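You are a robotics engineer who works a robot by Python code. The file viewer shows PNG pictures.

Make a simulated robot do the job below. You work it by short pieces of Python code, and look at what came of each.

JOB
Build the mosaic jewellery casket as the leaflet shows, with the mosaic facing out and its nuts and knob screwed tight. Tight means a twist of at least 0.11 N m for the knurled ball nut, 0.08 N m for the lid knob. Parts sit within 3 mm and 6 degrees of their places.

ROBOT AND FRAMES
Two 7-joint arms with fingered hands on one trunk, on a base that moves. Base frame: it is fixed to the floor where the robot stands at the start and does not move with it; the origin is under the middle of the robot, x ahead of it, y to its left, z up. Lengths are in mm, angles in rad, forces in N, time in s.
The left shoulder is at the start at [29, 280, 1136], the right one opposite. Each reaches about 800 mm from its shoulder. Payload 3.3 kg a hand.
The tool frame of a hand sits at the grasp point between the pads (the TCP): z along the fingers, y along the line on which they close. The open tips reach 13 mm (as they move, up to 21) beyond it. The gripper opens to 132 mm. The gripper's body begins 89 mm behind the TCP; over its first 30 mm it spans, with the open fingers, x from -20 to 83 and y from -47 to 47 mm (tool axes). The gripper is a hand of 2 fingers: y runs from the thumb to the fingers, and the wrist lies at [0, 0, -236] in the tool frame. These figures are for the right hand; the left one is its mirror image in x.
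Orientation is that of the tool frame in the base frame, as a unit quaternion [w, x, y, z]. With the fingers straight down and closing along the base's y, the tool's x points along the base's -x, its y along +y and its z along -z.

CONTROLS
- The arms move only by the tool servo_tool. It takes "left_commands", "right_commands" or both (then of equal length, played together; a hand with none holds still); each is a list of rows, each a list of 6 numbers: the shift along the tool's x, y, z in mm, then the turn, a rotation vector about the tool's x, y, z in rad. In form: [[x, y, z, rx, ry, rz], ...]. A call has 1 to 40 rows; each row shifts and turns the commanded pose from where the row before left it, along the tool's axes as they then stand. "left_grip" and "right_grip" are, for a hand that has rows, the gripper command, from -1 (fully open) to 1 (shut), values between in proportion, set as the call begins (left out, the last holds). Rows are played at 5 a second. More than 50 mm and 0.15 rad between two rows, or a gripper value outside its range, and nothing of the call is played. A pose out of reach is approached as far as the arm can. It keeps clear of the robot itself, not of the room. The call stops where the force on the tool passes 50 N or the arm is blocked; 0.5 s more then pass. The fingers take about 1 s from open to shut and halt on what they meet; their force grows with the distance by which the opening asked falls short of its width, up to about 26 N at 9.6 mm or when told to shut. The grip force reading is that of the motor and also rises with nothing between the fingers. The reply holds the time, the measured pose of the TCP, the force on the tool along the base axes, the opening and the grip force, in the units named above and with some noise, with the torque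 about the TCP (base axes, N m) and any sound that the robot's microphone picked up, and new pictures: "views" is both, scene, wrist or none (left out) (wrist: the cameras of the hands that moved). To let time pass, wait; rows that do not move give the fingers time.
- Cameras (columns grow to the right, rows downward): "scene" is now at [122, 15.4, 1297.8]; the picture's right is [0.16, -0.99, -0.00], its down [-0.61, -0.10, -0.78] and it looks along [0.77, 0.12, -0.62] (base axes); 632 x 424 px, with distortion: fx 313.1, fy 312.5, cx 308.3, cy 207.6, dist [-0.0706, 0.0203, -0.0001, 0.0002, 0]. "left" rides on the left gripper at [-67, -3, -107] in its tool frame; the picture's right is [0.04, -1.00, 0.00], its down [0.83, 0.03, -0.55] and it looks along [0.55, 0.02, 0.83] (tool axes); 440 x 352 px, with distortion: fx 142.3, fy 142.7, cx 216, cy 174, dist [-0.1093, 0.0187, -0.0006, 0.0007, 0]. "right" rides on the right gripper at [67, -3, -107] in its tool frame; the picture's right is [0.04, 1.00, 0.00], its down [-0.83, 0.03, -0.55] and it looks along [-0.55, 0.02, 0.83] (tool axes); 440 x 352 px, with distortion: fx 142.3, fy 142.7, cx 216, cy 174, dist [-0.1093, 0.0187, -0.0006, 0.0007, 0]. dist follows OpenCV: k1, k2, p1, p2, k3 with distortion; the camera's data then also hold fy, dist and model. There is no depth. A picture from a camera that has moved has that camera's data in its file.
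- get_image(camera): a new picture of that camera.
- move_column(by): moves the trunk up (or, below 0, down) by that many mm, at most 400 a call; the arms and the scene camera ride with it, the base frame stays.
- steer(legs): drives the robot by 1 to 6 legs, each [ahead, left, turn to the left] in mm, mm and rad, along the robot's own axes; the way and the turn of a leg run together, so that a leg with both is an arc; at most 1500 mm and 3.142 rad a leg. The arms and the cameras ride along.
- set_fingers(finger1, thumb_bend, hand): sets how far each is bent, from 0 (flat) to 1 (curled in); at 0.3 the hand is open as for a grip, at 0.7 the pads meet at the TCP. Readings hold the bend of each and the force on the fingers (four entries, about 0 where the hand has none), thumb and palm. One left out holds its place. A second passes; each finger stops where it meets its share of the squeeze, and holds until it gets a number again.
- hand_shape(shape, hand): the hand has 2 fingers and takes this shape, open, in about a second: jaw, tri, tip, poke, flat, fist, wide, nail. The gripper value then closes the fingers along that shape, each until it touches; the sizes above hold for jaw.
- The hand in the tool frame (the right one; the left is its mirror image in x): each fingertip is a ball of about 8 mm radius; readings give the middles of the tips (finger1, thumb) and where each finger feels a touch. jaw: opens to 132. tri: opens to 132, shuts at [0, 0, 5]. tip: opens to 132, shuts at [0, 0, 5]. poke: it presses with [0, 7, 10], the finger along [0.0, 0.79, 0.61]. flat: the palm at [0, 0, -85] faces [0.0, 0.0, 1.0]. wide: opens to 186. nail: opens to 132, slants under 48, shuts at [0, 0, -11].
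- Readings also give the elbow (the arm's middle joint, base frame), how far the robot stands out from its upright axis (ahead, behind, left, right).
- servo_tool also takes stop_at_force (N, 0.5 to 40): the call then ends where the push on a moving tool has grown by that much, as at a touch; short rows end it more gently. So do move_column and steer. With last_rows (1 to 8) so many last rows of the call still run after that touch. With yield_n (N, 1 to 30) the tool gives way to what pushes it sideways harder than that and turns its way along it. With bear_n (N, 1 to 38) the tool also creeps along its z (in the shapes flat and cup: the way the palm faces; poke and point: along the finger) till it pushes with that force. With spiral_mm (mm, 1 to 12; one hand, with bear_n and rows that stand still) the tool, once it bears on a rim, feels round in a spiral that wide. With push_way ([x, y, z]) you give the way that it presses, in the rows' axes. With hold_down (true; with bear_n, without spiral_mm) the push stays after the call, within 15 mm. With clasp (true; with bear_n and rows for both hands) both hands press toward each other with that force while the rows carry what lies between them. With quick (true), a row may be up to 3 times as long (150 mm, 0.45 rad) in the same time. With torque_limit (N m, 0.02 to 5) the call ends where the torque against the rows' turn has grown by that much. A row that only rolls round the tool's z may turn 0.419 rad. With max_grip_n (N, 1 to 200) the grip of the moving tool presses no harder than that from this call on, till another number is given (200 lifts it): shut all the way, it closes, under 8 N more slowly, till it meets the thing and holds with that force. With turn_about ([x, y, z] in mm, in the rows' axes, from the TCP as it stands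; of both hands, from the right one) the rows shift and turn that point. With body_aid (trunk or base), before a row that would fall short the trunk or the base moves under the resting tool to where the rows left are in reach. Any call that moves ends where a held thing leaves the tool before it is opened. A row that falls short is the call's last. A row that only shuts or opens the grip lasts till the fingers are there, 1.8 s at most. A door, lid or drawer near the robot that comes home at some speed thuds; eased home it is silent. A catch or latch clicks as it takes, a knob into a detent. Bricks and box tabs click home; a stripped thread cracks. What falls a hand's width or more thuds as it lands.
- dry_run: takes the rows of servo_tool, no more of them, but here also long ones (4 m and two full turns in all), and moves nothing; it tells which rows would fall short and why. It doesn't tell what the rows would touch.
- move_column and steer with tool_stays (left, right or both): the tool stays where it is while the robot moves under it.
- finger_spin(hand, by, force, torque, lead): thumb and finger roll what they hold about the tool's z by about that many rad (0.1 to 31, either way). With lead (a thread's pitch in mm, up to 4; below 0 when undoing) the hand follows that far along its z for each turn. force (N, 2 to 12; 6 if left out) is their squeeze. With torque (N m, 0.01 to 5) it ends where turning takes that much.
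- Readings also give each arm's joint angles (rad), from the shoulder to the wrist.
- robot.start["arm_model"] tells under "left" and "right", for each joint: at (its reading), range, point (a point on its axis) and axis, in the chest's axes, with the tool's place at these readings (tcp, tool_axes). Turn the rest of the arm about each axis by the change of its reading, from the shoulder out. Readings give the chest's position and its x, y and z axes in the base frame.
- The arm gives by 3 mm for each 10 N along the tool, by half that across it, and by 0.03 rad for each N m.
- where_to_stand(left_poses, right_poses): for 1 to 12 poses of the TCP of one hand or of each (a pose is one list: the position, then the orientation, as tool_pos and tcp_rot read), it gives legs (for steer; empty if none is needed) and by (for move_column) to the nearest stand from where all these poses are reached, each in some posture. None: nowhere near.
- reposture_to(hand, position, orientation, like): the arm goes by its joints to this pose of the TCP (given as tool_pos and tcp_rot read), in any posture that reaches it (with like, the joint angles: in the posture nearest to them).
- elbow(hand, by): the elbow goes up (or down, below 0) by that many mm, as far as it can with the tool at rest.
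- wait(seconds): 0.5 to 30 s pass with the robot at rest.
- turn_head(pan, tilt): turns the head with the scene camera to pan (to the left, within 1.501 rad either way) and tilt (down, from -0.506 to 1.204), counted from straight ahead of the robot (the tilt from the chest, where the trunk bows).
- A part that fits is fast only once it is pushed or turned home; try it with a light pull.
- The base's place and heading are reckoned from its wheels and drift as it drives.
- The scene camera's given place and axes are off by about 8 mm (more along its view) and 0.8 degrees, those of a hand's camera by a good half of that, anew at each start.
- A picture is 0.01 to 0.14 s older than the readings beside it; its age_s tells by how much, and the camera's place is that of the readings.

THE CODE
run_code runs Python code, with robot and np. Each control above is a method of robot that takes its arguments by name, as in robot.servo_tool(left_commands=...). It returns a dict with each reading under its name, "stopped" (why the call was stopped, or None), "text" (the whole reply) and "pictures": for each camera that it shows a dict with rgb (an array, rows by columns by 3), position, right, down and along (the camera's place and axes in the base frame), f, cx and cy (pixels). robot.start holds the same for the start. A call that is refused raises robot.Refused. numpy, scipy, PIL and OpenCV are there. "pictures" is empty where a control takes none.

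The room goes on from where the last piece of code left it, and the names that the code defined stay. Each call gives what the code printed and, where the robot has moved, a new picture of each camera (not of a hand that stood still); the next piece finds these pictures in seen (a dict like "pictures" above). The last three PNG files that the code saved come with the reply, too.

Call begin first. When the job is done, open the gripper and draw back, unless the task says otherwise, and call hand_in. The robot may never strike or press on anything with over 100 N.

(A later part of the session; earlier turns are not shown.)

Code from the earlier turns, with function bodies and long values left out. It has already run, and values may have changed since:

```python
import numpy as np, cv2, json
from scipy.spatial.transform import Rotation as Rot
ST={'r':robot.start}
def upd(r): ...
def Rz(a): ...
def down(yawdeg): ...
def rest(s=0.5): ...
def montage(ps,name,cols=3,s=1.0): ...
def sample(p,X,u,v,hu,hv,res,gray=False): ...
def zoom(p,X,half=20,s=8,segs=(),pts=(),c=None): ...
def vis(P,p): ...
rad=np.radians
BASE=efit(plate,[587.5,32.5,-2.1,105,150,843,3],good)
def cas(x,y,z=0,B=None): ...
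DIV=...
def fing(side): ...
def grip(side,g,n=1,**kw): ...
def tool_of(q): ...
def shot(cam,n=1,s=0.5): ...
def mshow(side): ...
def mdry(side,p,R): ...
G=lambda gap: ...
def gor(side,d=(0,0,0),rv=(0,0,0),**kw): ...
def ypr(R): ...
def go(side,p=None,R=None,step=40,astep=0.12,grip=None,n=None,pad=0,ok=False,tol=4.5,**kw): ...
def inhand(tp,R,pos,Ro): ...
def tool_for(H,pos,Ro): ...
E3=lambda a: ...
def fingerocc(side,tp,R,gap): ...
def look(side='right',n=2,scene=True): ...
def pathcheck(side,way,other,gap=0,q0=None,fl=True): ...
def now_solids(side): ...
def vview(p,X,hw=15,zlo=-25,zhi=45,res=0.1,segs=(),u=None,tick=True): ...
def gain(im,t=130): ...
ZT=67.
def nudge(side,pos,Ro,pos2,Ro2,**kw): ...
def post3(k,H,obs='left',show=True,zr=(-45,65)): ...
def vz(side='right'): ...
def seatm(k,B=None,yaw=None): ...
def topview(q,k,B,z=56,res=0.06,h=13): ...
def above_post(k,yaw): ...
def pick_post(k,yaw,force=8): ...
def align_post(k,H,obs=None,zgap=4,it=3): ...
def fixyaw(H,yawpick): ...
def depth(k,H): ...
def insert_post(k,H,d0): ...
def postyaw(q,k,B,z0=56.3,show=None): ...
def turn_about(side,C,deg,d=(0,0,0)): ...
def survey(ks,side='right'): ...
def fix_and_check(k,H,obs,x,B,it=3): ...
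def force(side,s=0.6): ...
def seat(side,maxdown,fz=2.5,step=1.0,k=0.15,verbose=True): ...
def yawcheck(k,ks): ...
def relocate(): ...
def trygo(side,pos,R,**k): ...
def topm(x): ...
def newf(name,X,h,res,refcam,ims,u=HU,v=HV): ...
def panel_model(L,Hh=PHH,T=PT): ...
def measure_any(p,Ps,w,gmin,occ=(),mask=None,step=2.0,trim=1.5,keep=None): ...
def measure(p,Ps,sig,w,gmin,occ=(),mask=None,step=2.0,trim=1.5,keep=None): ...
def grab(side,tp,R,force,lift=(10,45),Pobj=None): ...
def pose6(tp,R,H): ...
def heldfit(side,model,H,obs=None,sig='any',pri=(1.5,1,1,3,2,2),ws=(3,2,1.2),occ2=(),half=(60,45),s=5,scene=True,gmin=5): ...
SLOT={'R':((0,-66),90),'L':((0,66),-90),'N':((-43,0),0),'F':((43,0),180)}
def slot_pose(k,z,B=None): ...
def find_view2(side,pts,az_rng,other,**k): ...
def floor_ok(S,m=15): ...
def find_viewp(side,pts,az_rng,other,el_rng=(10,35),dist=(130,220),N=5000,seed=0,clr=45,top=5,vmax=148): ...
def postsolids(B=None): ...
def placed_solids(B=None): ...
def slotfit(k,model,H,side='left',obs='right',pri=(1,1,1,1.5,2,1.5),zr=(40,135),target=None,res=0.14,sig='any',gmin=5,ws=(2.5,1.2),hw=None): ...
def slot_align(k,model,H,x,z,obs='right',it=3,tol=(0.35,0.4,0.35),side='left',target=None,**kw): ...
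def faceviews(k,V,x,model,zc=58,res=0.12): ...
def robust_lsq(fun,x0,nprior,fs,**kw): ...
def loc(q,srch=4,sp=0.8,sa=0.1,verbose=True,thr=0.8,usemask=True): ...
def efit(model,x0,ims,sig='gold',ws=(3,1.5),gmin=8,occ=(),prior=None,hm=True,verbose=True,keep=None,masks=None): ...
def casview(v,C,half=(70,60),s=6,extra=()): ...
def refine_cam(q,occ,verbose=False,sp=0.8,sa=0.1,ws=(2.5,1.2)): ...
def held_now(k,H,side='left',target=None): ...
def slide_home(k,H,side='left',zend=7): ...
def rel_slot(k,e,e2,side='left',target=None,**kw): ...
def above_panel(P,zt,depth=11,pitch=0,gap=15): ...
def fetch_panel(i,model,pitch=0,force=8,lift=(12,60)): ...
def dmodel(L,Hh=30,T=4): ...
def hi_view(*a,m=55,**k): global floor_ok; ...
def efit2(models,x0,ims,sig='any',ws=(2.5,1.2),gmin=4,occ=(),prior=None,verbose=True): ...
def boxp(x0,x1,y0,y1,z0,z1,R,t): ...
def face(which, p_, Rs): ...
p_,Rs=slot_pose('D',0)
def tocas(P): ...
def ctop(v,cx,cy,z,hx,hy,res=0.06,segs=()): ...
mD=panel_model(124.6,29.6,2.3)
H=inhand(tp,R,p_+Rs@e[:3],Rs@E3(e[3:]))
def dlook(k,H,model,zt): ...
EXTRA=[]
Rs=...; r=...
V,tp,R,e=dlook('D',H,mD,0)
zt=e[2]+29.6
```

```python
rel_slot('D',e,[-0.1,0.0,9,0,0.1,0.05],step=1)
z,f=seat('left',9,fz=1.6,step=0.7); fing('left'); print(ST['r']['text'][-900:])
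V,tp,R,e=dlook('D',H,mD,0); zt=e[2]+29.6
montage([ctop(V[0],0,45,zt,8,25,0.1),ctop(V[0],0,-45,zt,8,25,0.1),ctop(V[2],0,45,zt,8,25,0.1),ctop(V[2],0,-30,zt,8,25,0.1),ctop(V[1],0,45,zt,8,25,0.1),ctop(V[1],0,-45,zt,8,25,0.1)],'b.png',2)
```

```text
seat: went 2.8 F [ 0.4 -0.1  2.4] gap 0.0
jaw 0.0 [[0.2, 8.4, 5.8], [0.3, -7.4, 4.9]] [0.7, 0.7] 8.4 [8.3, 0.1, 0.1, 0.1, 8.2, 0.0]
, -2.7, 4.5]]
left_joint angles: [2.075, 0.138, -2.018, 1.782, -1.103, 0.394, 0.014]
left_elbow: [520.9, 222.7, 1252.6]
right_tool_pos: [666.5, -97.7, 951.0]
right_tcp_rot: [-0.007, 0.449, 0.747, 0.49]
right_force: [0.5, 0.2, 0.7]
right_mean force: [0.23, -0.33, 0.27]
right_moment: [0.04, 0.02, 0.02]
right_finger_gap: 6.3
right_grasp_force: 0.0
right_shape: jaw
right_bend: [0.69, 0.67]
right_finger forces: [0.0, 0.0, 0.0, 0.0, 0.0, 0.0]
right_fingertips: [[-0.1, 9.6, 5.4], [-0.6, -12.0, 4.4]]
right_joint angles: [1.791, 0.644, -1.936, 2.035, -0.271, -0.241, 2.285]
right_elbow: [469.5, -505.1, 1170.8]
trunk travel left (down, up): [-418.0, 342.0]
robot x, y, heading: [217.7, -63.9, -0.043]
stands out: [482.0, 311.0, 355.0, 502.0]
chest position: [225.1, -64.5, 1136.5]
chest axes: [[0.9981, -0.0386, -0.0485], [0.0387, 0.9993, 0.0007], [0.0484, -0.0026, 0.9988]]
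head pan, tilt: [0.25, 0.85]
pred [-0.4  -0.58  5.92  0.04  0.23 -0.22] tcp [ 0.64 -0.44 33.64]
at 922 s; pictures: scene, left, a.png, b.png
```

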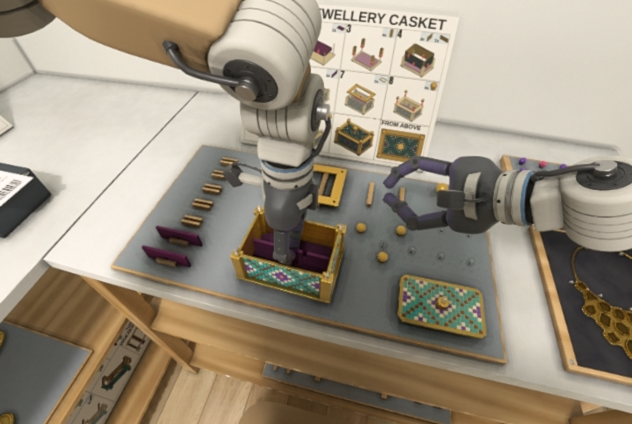

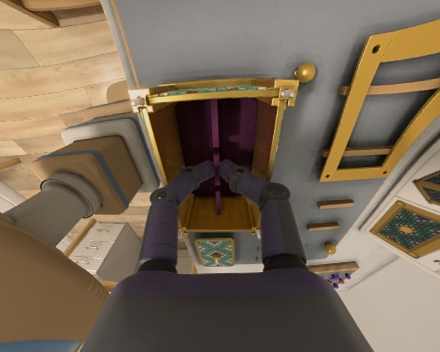

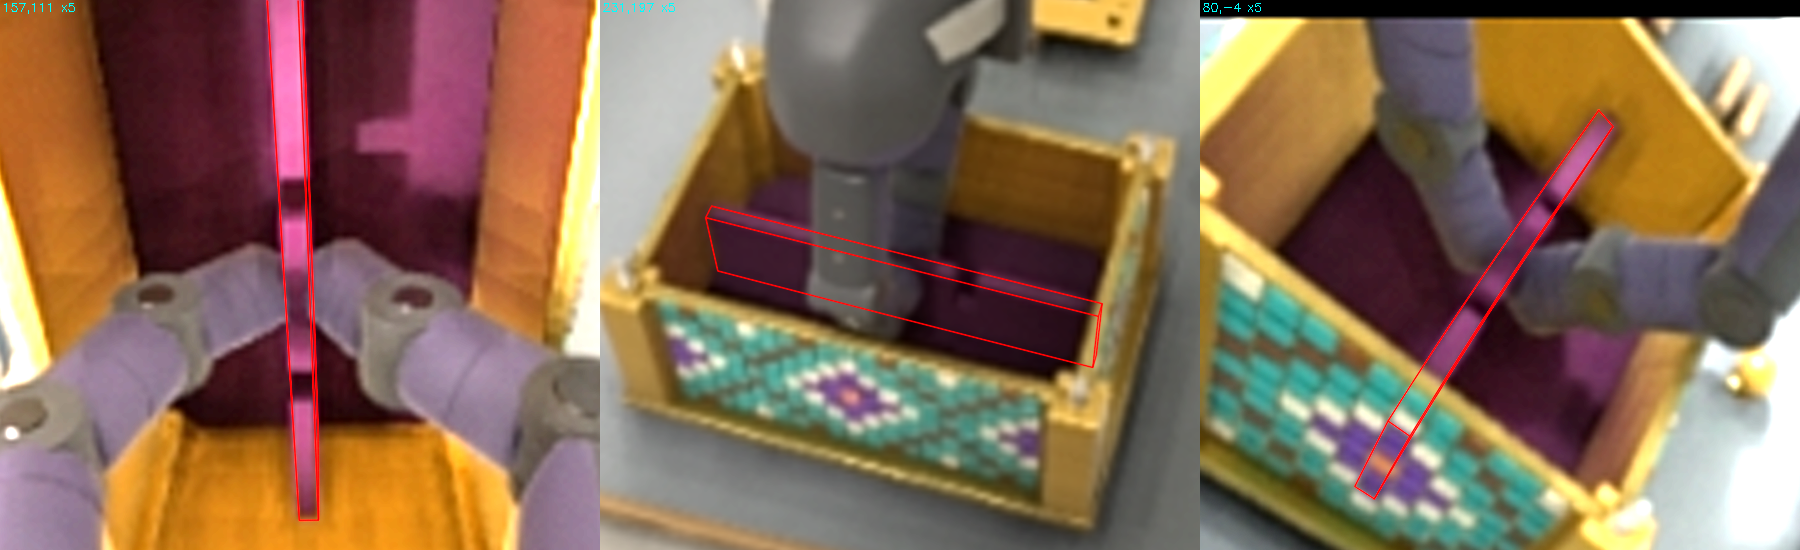

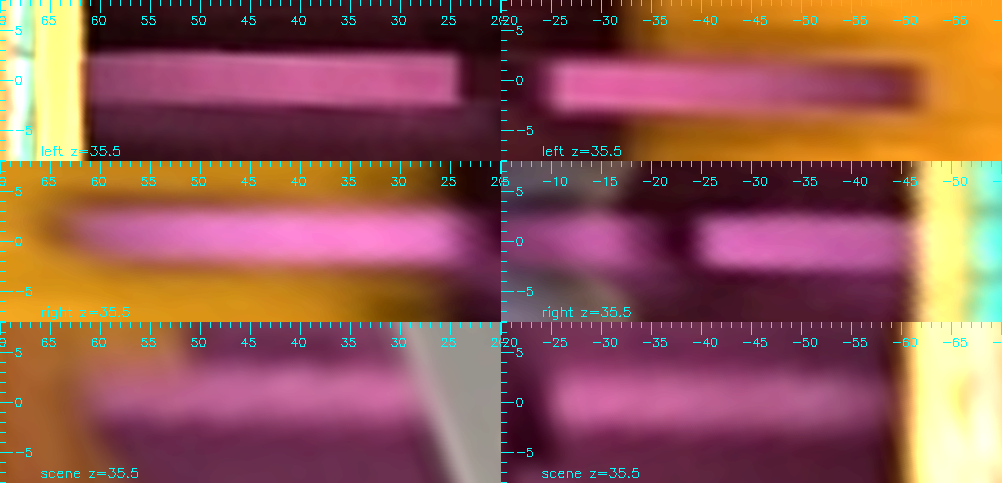

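```python
gor('left',[0,0,0.3]); print(force('left'))
grip('left',1,max_grip_n=4); rest(); fing('left')
grip('left',1,max_grip_n=2); rest(); fing('left')
grip('left',G(11)); rest(1.0); fing('left'); mshow('left')
V,tp,R,e=dlook('D',H,mD,0)
```

```text
[ 0.3 -1.   1.2]
jaw 0.1 [[0.2, 8.4, 5.8], [0.3, -7.4, 4.9]] [0.69, 0.7] 4.5 [4.9, 0.0, 0.0, 0.1, 4.9, 0.0]
jaw 0.1 [[0.2, 8.4, 5.8], [0.3, -7.4, 4.9]] [0.69, 0.7] 1.9 [3.3, 0.0, 0.1, 0.0, 3.2, 0.0]
jaw 10.4 [[-0.3, 13.4, 5.3], [0.2, -15.3, 5.3]] [0.67, 0.67] 0.1 [0.9, 0.0, 0.0, 0.0, 4.0, 0.0]
t=927.7 left p=[582.42  36.58 878.8 ] ypr=[85.15 -0.02  1.54] F=[-2.6, 0.5, 2.3] M=[-0.01, -0.14, -0.03] gap=10.4 gf=0.1 stop=None
pred [-0.61 -0.53  5.47  0.02 -0.04 -0.29] tcp [ 0.3  -0.39 33.21]
at 928 s; pictures: scene, left, a.png
```

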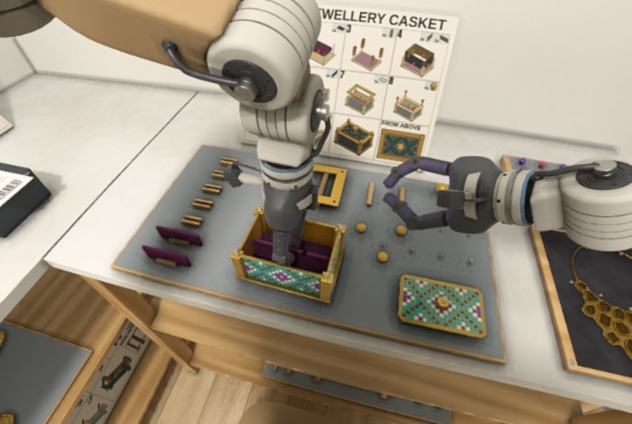

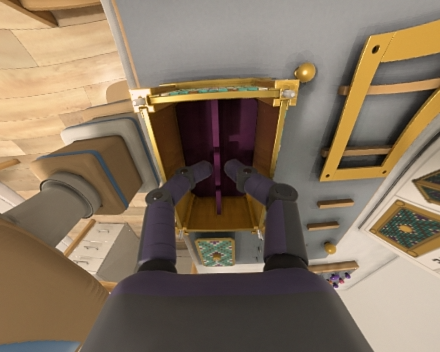

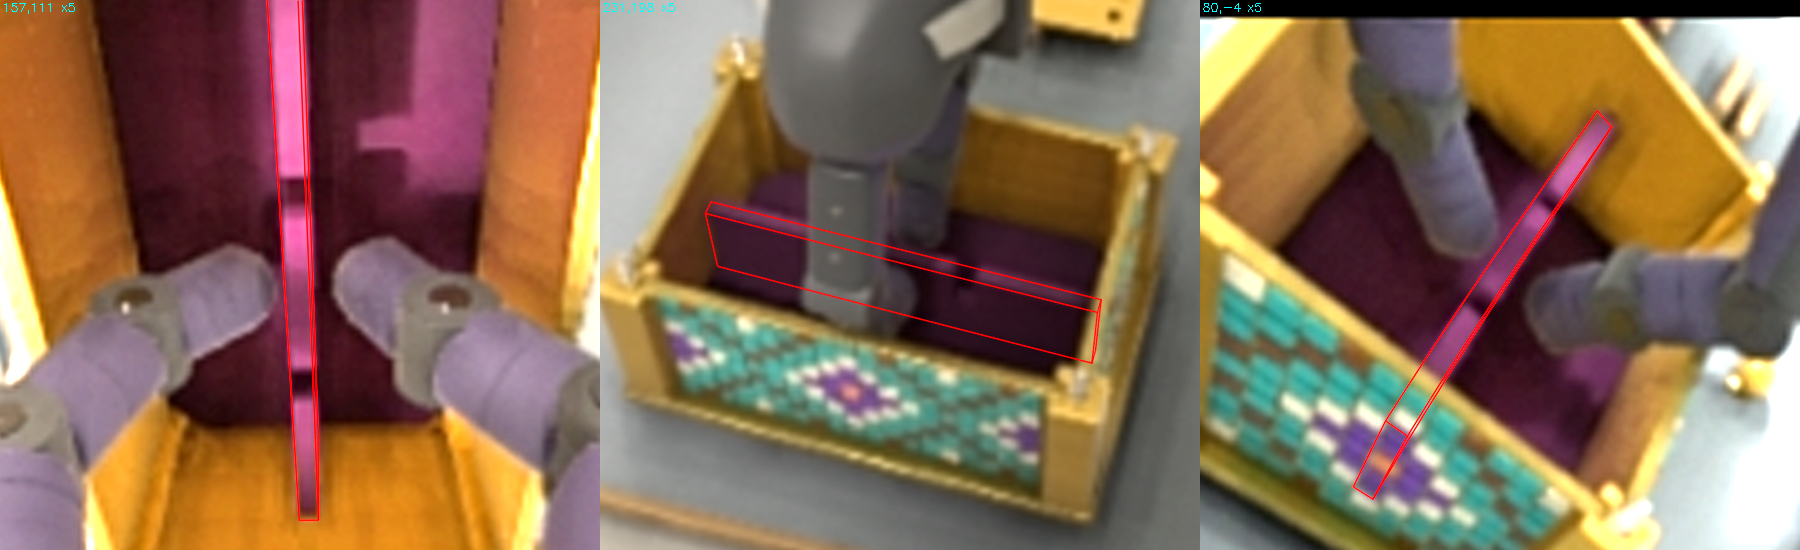

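```python
gor('left',[-0.4,0,4],step=1); mshow('left'); fing('left')
gor('left',[0,0,10],step=1.5); gor('left',[0,0,55],step=8)
def caslook(n=3,obs='right',side='left'):
    q,qs,tp,R,occ=look(side,n); V=[q,qs]+([loc(shot(obs,n,0),usemask=False,verbose=False)] if obs else [])
    for i in range(len(V)):
        V[i],e_=refine_cam(V[i],occ+EXTRA+(fingerocc(obs,*tool_of(V[i]),ST['r'][obs+'_finger_gap']) if i==2 else [])); print('  cam shift',e_)
    return V,occ
V,occ=caslook()
zt=35.5
montage([ctop(V[0],0,0,zt,10,68,0.08),ctop(V[2],0,0,zt,10,68,0.08),ctop(V[1],0,0,zt,10,68,0.08)],'b.png',1)
```

```text
t=929.4 left p=[582.02  34.18 881.9 ] ypr=[85.4   0.14  1.54] F=[-0.8, 0.2, 0.8] M=[-0.02, -0.01, 0.02] gap=11.1 gf=0.1 stop=None
jaw 11.1 [[-0.3, 13.4, 5.3], [0.0, -15.9, 6.3]] [0.67, 0.67] 0.1 [0.1, 0.0, 0.1, 0.0, 0.3, 0.0]
  cam shift [ 0.87 -0.27  0.44 -0.01 -0.04 -0.02]
  cam shift [-0.2   0.28  0.01  0.01  0.04 -0.02]
  cam shift [ 0.07 -0.2   0.1  -0.08  0.   -0.03]
at 933 s; pictures: scene, left, b.png
```

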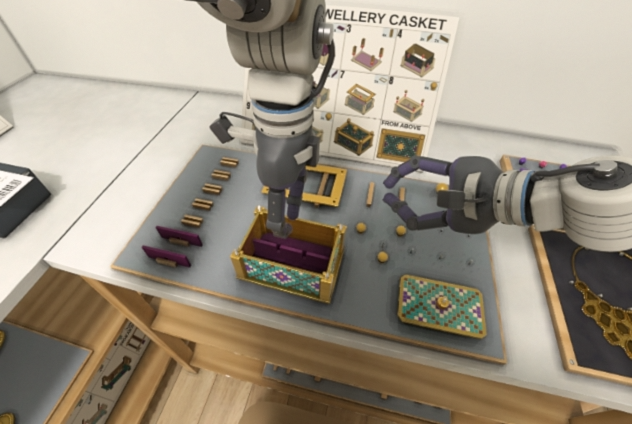

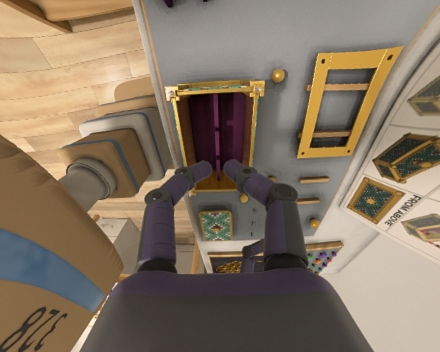

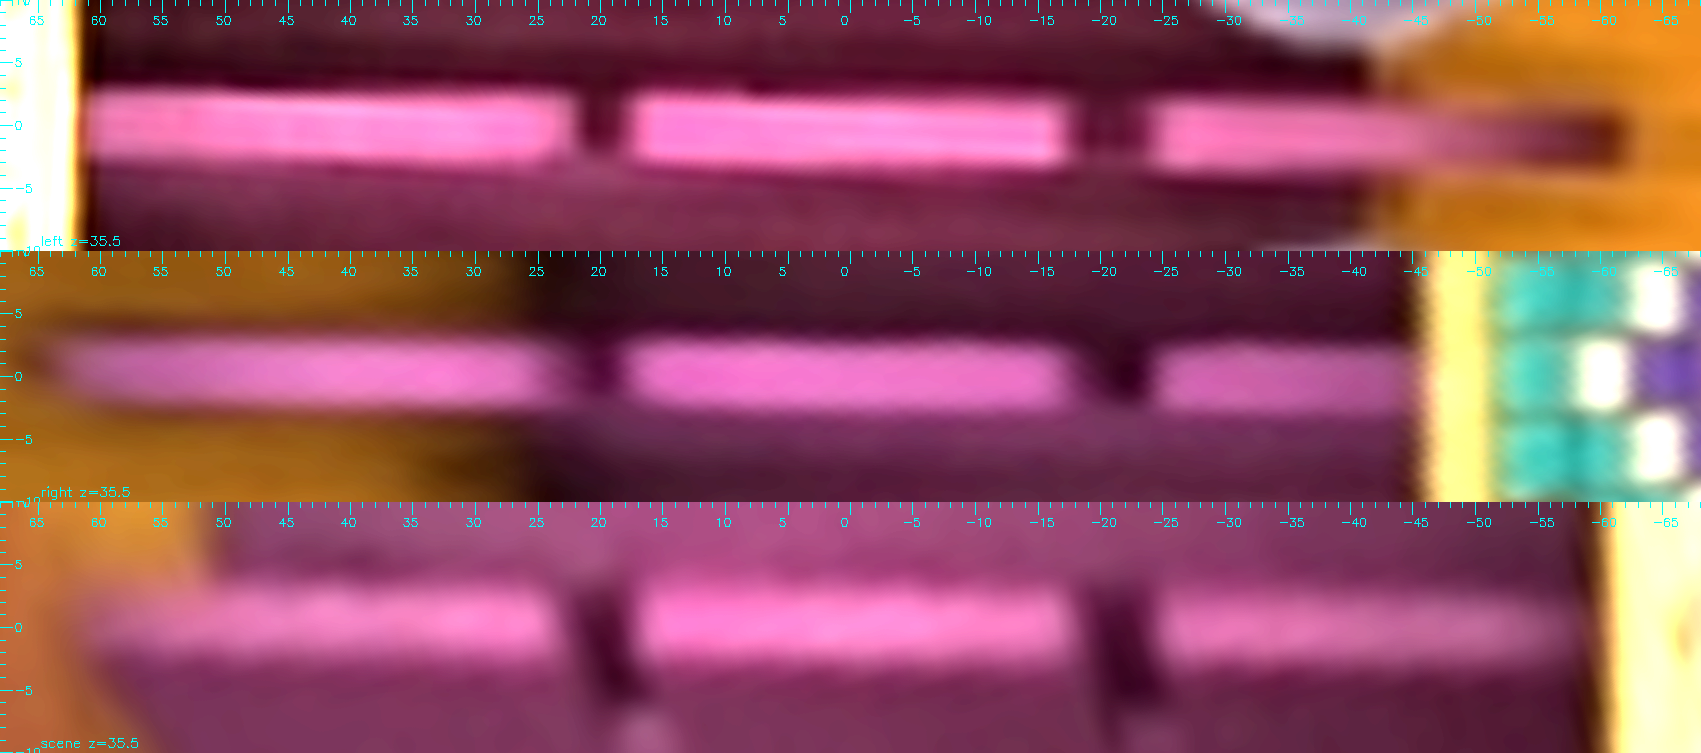

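```python
LD=[boxp(-2.5,2.5,-62.9,61.7,5.9,35.5,Rz(rad(BASE[2])),cas(0,0,0))]; EXTRA=list(LD)
def fetch_short(i):
    P=DIV[i]; Pg=P.copy(); off=Rz(rad(P[2]))@[0,-16,0]; Pg[:2]+=off[:2]
    tpk,Rk,q=above_panel(Pg,861.3,depth=4.5,gap=14)
    qs=loc(shot('scene',3,0)); q=loc(shot('left',3,0)); occ=fingerocc('left',*tool_of(q),14)
    p_=np.array([P[0],P[1],832.0]); Rs=Rz(rad(P[2]))
    ee=efit2([[face('top',p_,Rs)],[face('all',p_,Rs)]],[0,0,0,0,0,0,79,29.6,4.9],[q,qs],occ=occ,prior=[1,1.5,1,0.3,1.5,1,2,0.2,0.2])
    M=face('all',p_,Rs)(ee)[0]
    montage([gain(zoom(q,M['c'],(45,55),6,vis(M,q))),gain(zoom(qs,M['c'],(45,41),8,vis(M,qs)))],'b.png',2)
    return tpk,Rk,p_+Rs@ee[:3],Rs@E3(ee[3:6]),ee
trygo('left',[575,215,950],down(88),step=20,grip=G(14))
upd(robot.turn_head(pan=0.55,tilt=0.85))
tpk,Rk,pos,Ro,ee=fetch_short(1)
```

```text
fine left err [ 0.07 -0.87 -0.33] [-0.43  0.1   0.19] it 4
loc scene 22 d [ 0.51 -0.17  0.66] [-0.05  0.06 -0.  ] med 0.07
loc left 2 d [0.47 0.05 0.27] [-0.01 -0.04  0.07] med 0.05
fit [ 0.2   0.1  -0.12  0.01 -0.49 -0.   78.43 29.58  4.91] sd [0.45 0.37 0.58 0.3  0.88 0.2  0.66 0.2  0.12] n [72, 15] med 0.12
at 945 s; pictures: scene, left, b.png
```

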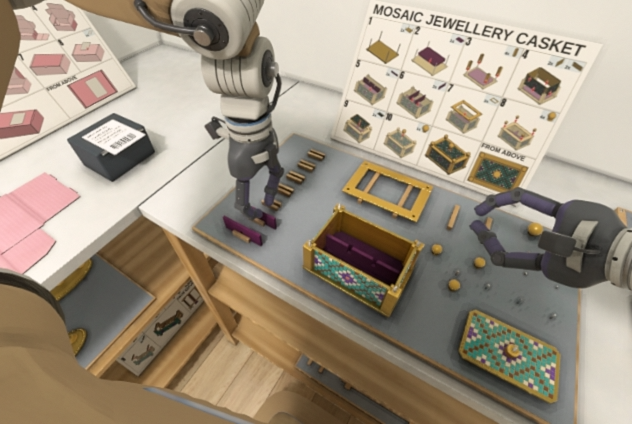

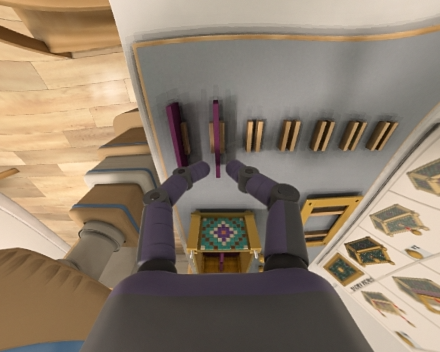

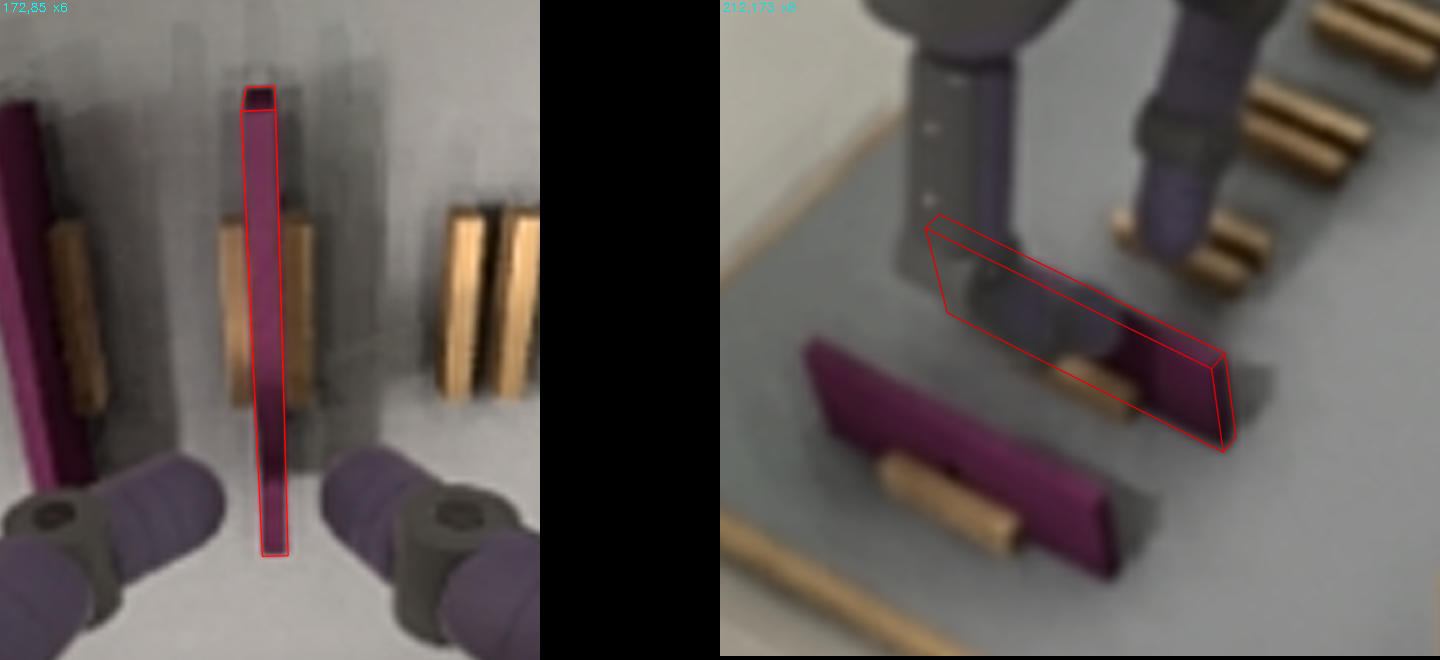

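```python
t0,R0=grab('left',tpk,Rk,9,lift=(14,50))
mS2=panel_model(78.4,29.6,2.45); H=inhand(t0,R0,pos+[0,0,1.0],Ro); print(H)
SLOT['S1']=((0,-21.2),-90); SLOT['S2']=((0,19.9),-90)
tpS,RS=tool_for(H,*slot_pose('S1',ZT+10)); print(tpS,ypr(RS))
way=[(np.array([586,215,tpS[2]+5]),down(88)),(np.array([580,130,tpS[2]+5]),down(40)),(tpS+[0,60,3],RS),(tpS,RS)]
print(pathcheck('left',way,now_solids('right'),fl=False))
for p,R_ in way[:3]: trygo('left',p,R_,step=20,astep=0.1)
print(mdry('left',tpS,RS), mdry('left',tpS-[0,0,72],RS))
upd(robot.turn_head(pan=0.25,tilt=0.85))
```

```text
fine left err [0.52 0.26 0.53] [0.15 0.28 0.04] it 2
t=950.3 left p=[584.65 220.28 862.5 ] ypr=[88.08 -0.08  0.24] F=[0.3, 0.2, 0.2] M=[0.0, 0.01, 0.01] gap=2.4 gf=8.6 stop=None
jaw 2.4 [[0.4, 9.2, 5.3], [-0.7, -6.9, 3.6]] [0.7, 0.71] 8.6 [7.6, 0.0, 0.0, 0.0, 7.7, 0.1]
t=954.1 left p=[586.15 220.98 925.2 ] ypr=[88.08 -0.08  0.24] F=[-0.2, -0.2, -1.1] M=[-0.01, 0.01, 0.02] gap=2.0 gf=9.1 stop=None
jaw 2.0 [[0.4, 9.2, 5.3], [-0.7, -6.9, 3.6]] [0.7, 0.71] 9.1 [7.6, 0.0, 0.0, 0.1, 7.7, 0.0]
(array([-15.75,   0.15,  29.49]), array([[ 0.  , -1.  , -0.  ],
       [-1.  , -0.  ,  0.01],
       [-0.01,  0.  , -1.  ]]))
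[563.68  16.6  950.21] [-4.15 -0.13  0.77]
path clearance 76 floor ok True ik err 0.3
True
every row is in reach every row is in reach
at 961 s; pictures: scene, left
```

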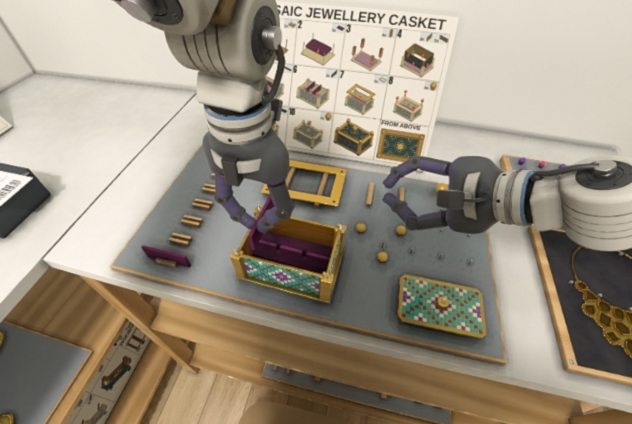

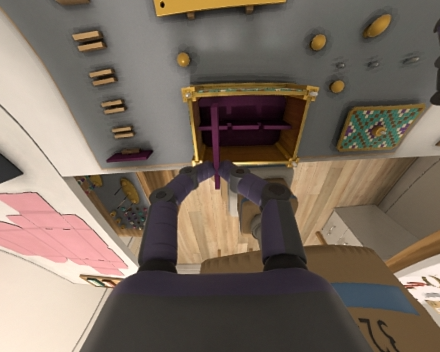

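```python
go('left',tpS,RS,step=15); go('left',tpS-[0,0,14],RS,step=5)
def sfit(k,H,pri=(1,1.2,1,1,1.2,0.8,0.3,0.3,0.1),show=True):
    V,tp,R,e=dlook(k,H,mS2,0); p_,Rs=slot_pose(k,0); occ=fingerocc('left',tp,R,2)+postsolids()+placed_solids()
    ee=efit2([[face('top',p_,Rs)],[face('all',p_,Rs)],[face('all',p_,Rs)]],np.r_[e,78.4,29.6,4.9],V,occ=occ+[],prior=pri)
    M=face('all',p_,Rs)(ee)[0]
    montage([gain(zoom(v,M['c'],(50,50),6,vis(M,v))) for v in V],'a.png',3)
    yk=SLOT[k][0][1]-ee[0]
    Rb=slot_pose('D',0)[1]
    montage([gain(vview(V[2],cas(0,yk-2.45,40),46,-22,58,0.1,u=Rb[:,0]))],'b.png',1)
    return V,tp,R,ee
V,tp,R,ee=sfit('S1',H)
```

```text
pred [ 0.79  2.13 62.69 -0.08  0.26  0.12] tcp [-13.65 -22.72  92.16]
fit [ 0.43  2.32 63.09 -0.81 -0.05  0.03 78.39 29.7   4.95] sd [0.31 0.24 0.24 0.31 0.6  0.18 0.29 0.23 0.08] n [68, 30, 63] med 0.11
at 964 s; pictures: scene, left, a.png, b.png
```

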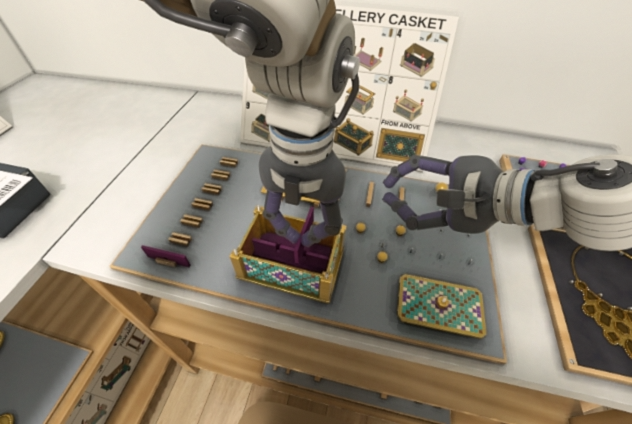

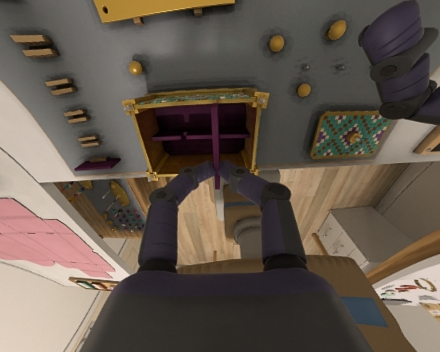

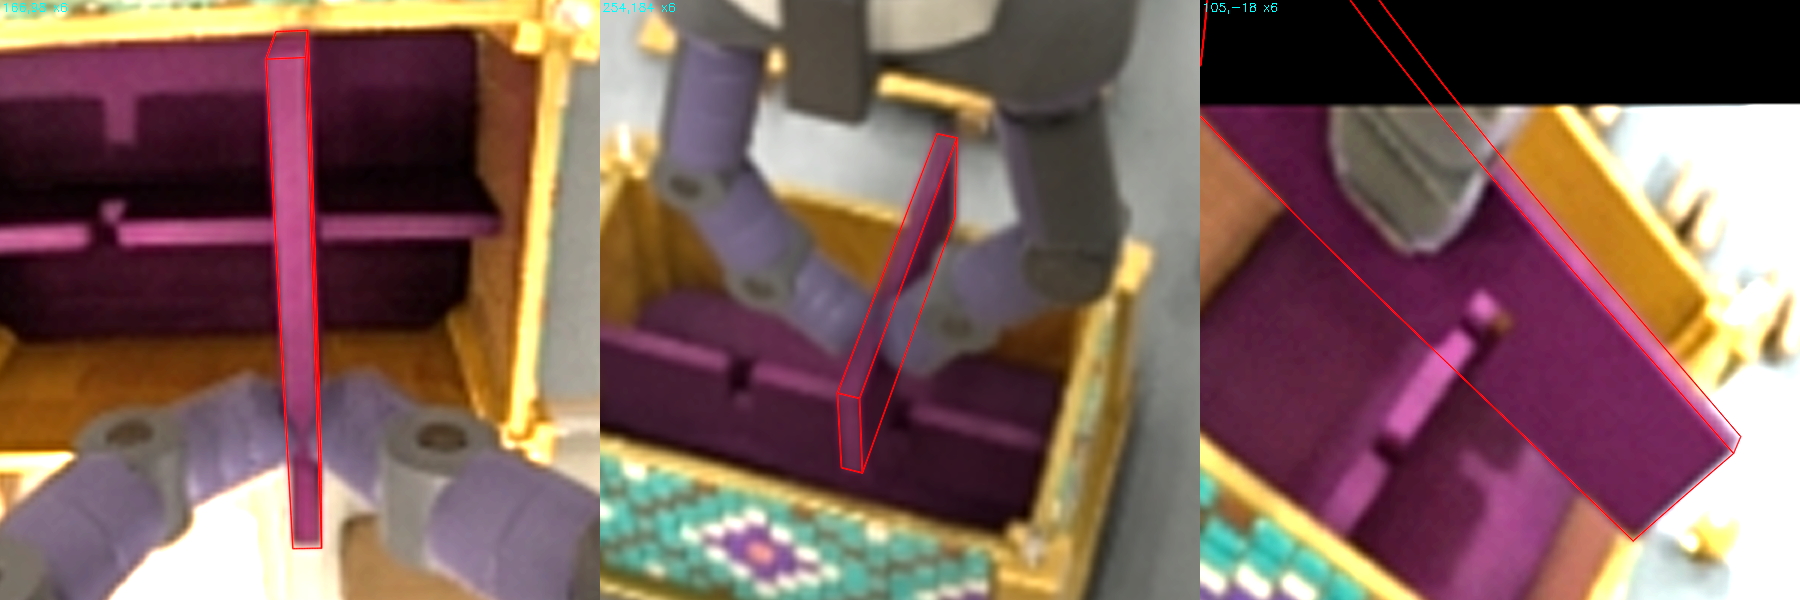

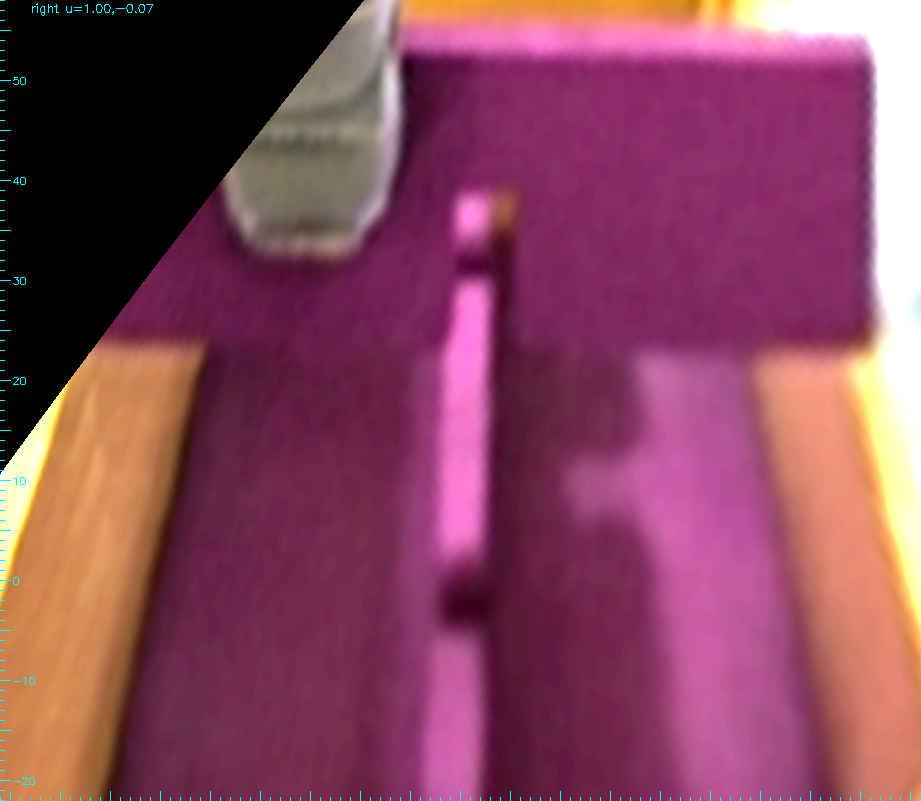

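```python
def setH(k,tp,R,ee):
    p_,Rs=slot_pose(k,0); return inhand(tp,R,p_+Rs@ee[:3],Rs@E3(ee[3:6]))
H=setH('S1',tp,R,ee)
rel_slot('S1',ee[:6],[0,0.1,61,0,0,0],step=2)
V,tp,R,ee=sfit('S1',H)
if abs(ee[1])<1.0:
    r=rel_slot('S1',ee[:6],[ee[0]*0.4,ee[1]*0.4,40,ee[3]*0.4,ee[4]*0.4,ee[5]*0.4],step=2,stop_at_force=2,ok=True); print(r['stopped'],force('left'))
    V,tp,R,ee=sfit('S1',H)
```

```text
pred [ 0.08 -0.3  60.6  -0.22  0.14  0.04] tcp [-16.58 -22.47  89.49]
fit [ 0.1  -0.28 60.47 -0.47  0.09  0.07 78.37 29.67  4.96] sd [0.29 0.25 0.24 0.31 0.57 0.18 0.29 0.22 0.08] n [69, 29, 66] med 0.11
None [-0.2  0.3 -0.6]
pred [-0.38 -0.35 39.06  0.29 -0.2   0.02] tcp [-16.88 -21.84  67.81]
fit [-0.16 -0.44 39.26  0.11 -0.6   0.01 78.63 29.6   4.96] sd [0.31 0.15 0.29 0.41 0.61 0.17 0.22 0.26 0.08] n [69, 27, 50] med 0.13
at 969 s; pictures: scene, left, a.png, b.png
```

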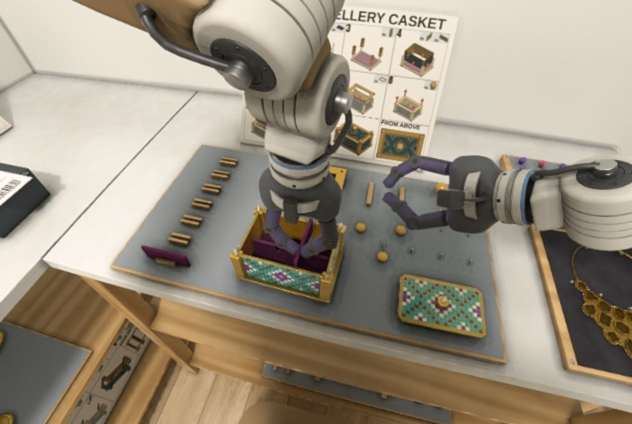

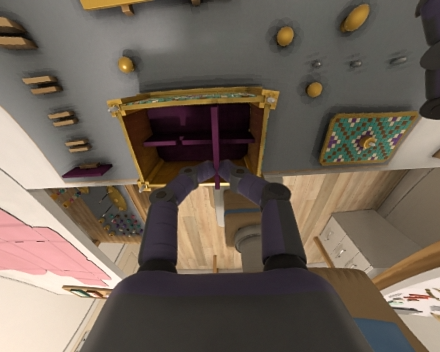

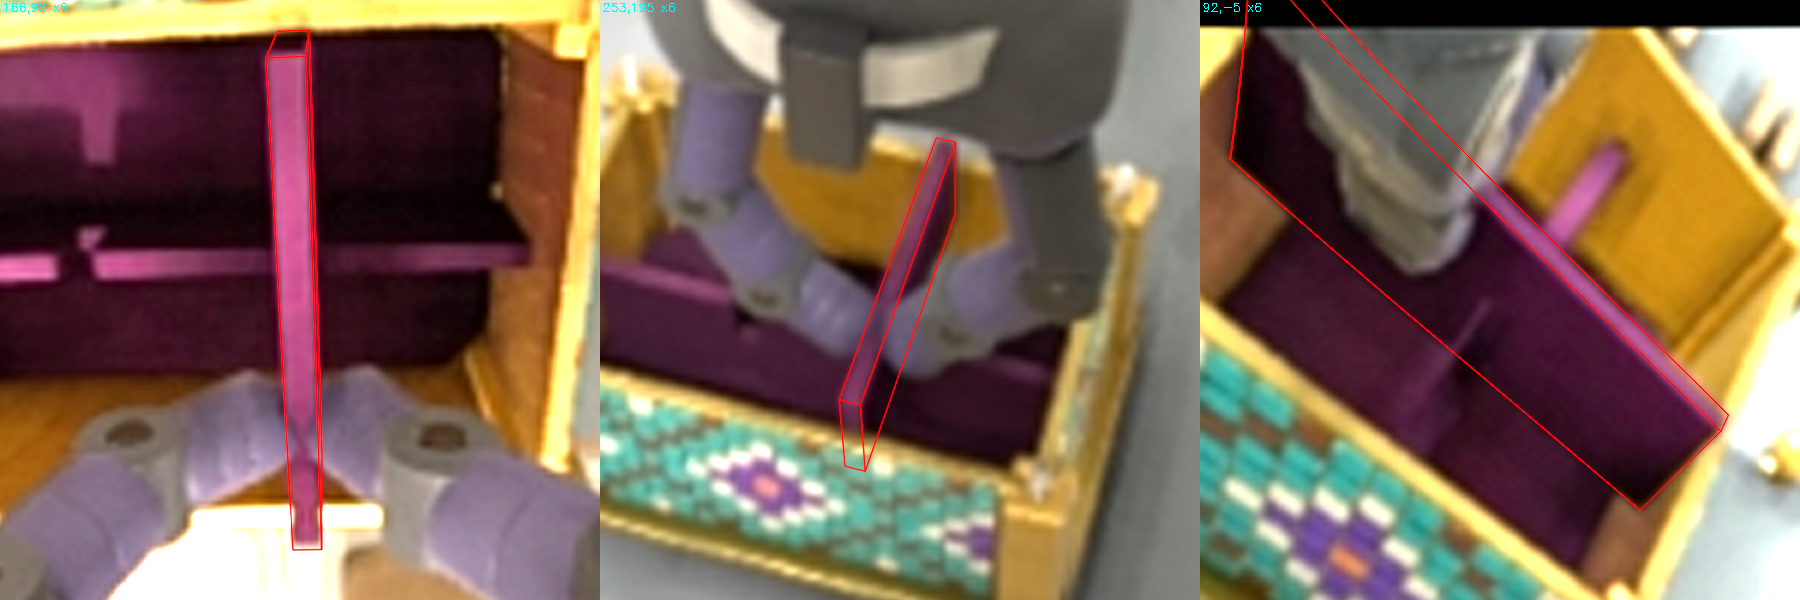

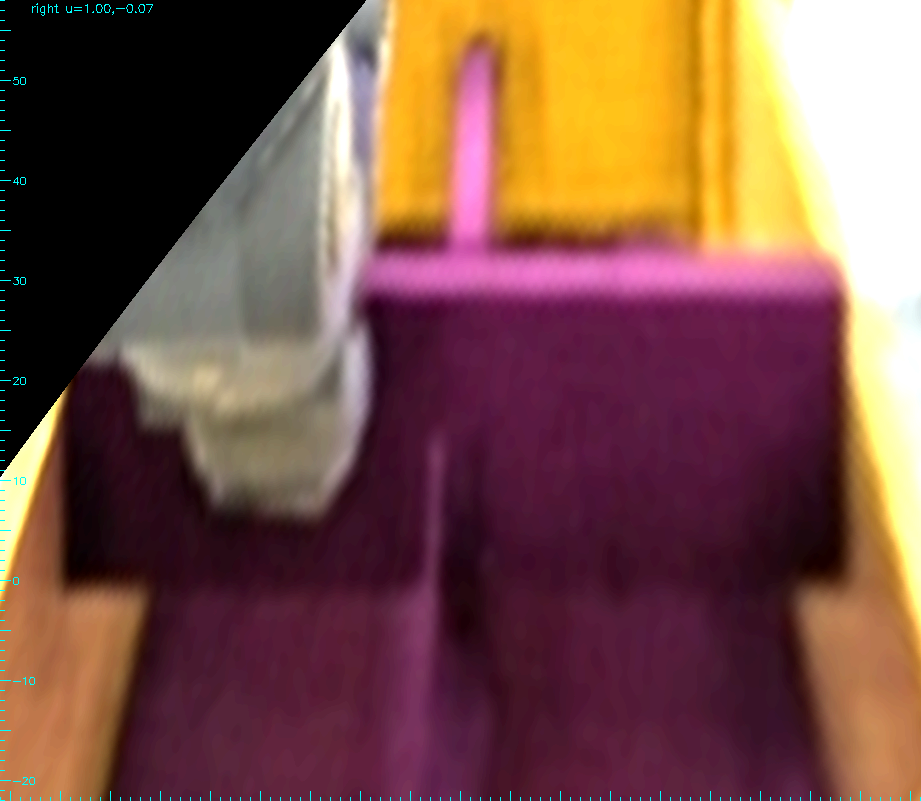

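```python
H=setH('S1',tp,R,ee)
rel_slot('S1',ee[:6],[ee[0],0.35,39,0,-0.3,0],step=0.5)
V,tp,R,ee=sfit('S1',H)
montage([ctop(V[0],0,0,35.5,12,68,0.08),ctop(V[0],0,0,ee[2]+29.6,12,68,0.08),ctop(V[1],0,0,35.5,12,68,0.08)],'c.png',1)
print(tocas(V[0]['position']))
```

```text
pred [-0.38  0.46 39.03  0.11 -0.56 -0.  ] tcp [-15.99 -21.63  67.59]
fit [-0.3   0.55 39.07  0.09 -0.74  0.01 78.55 29.57  4.97] sd [0.29 0.17 0.28 0.42 0.57 0.16 0.25 0.25 0.08] n [69, 28, 50] med 0.11
[ 54.49 -24.5  183.38]
at 970 s; pictures: scene, a.png, b.png, c.png
```

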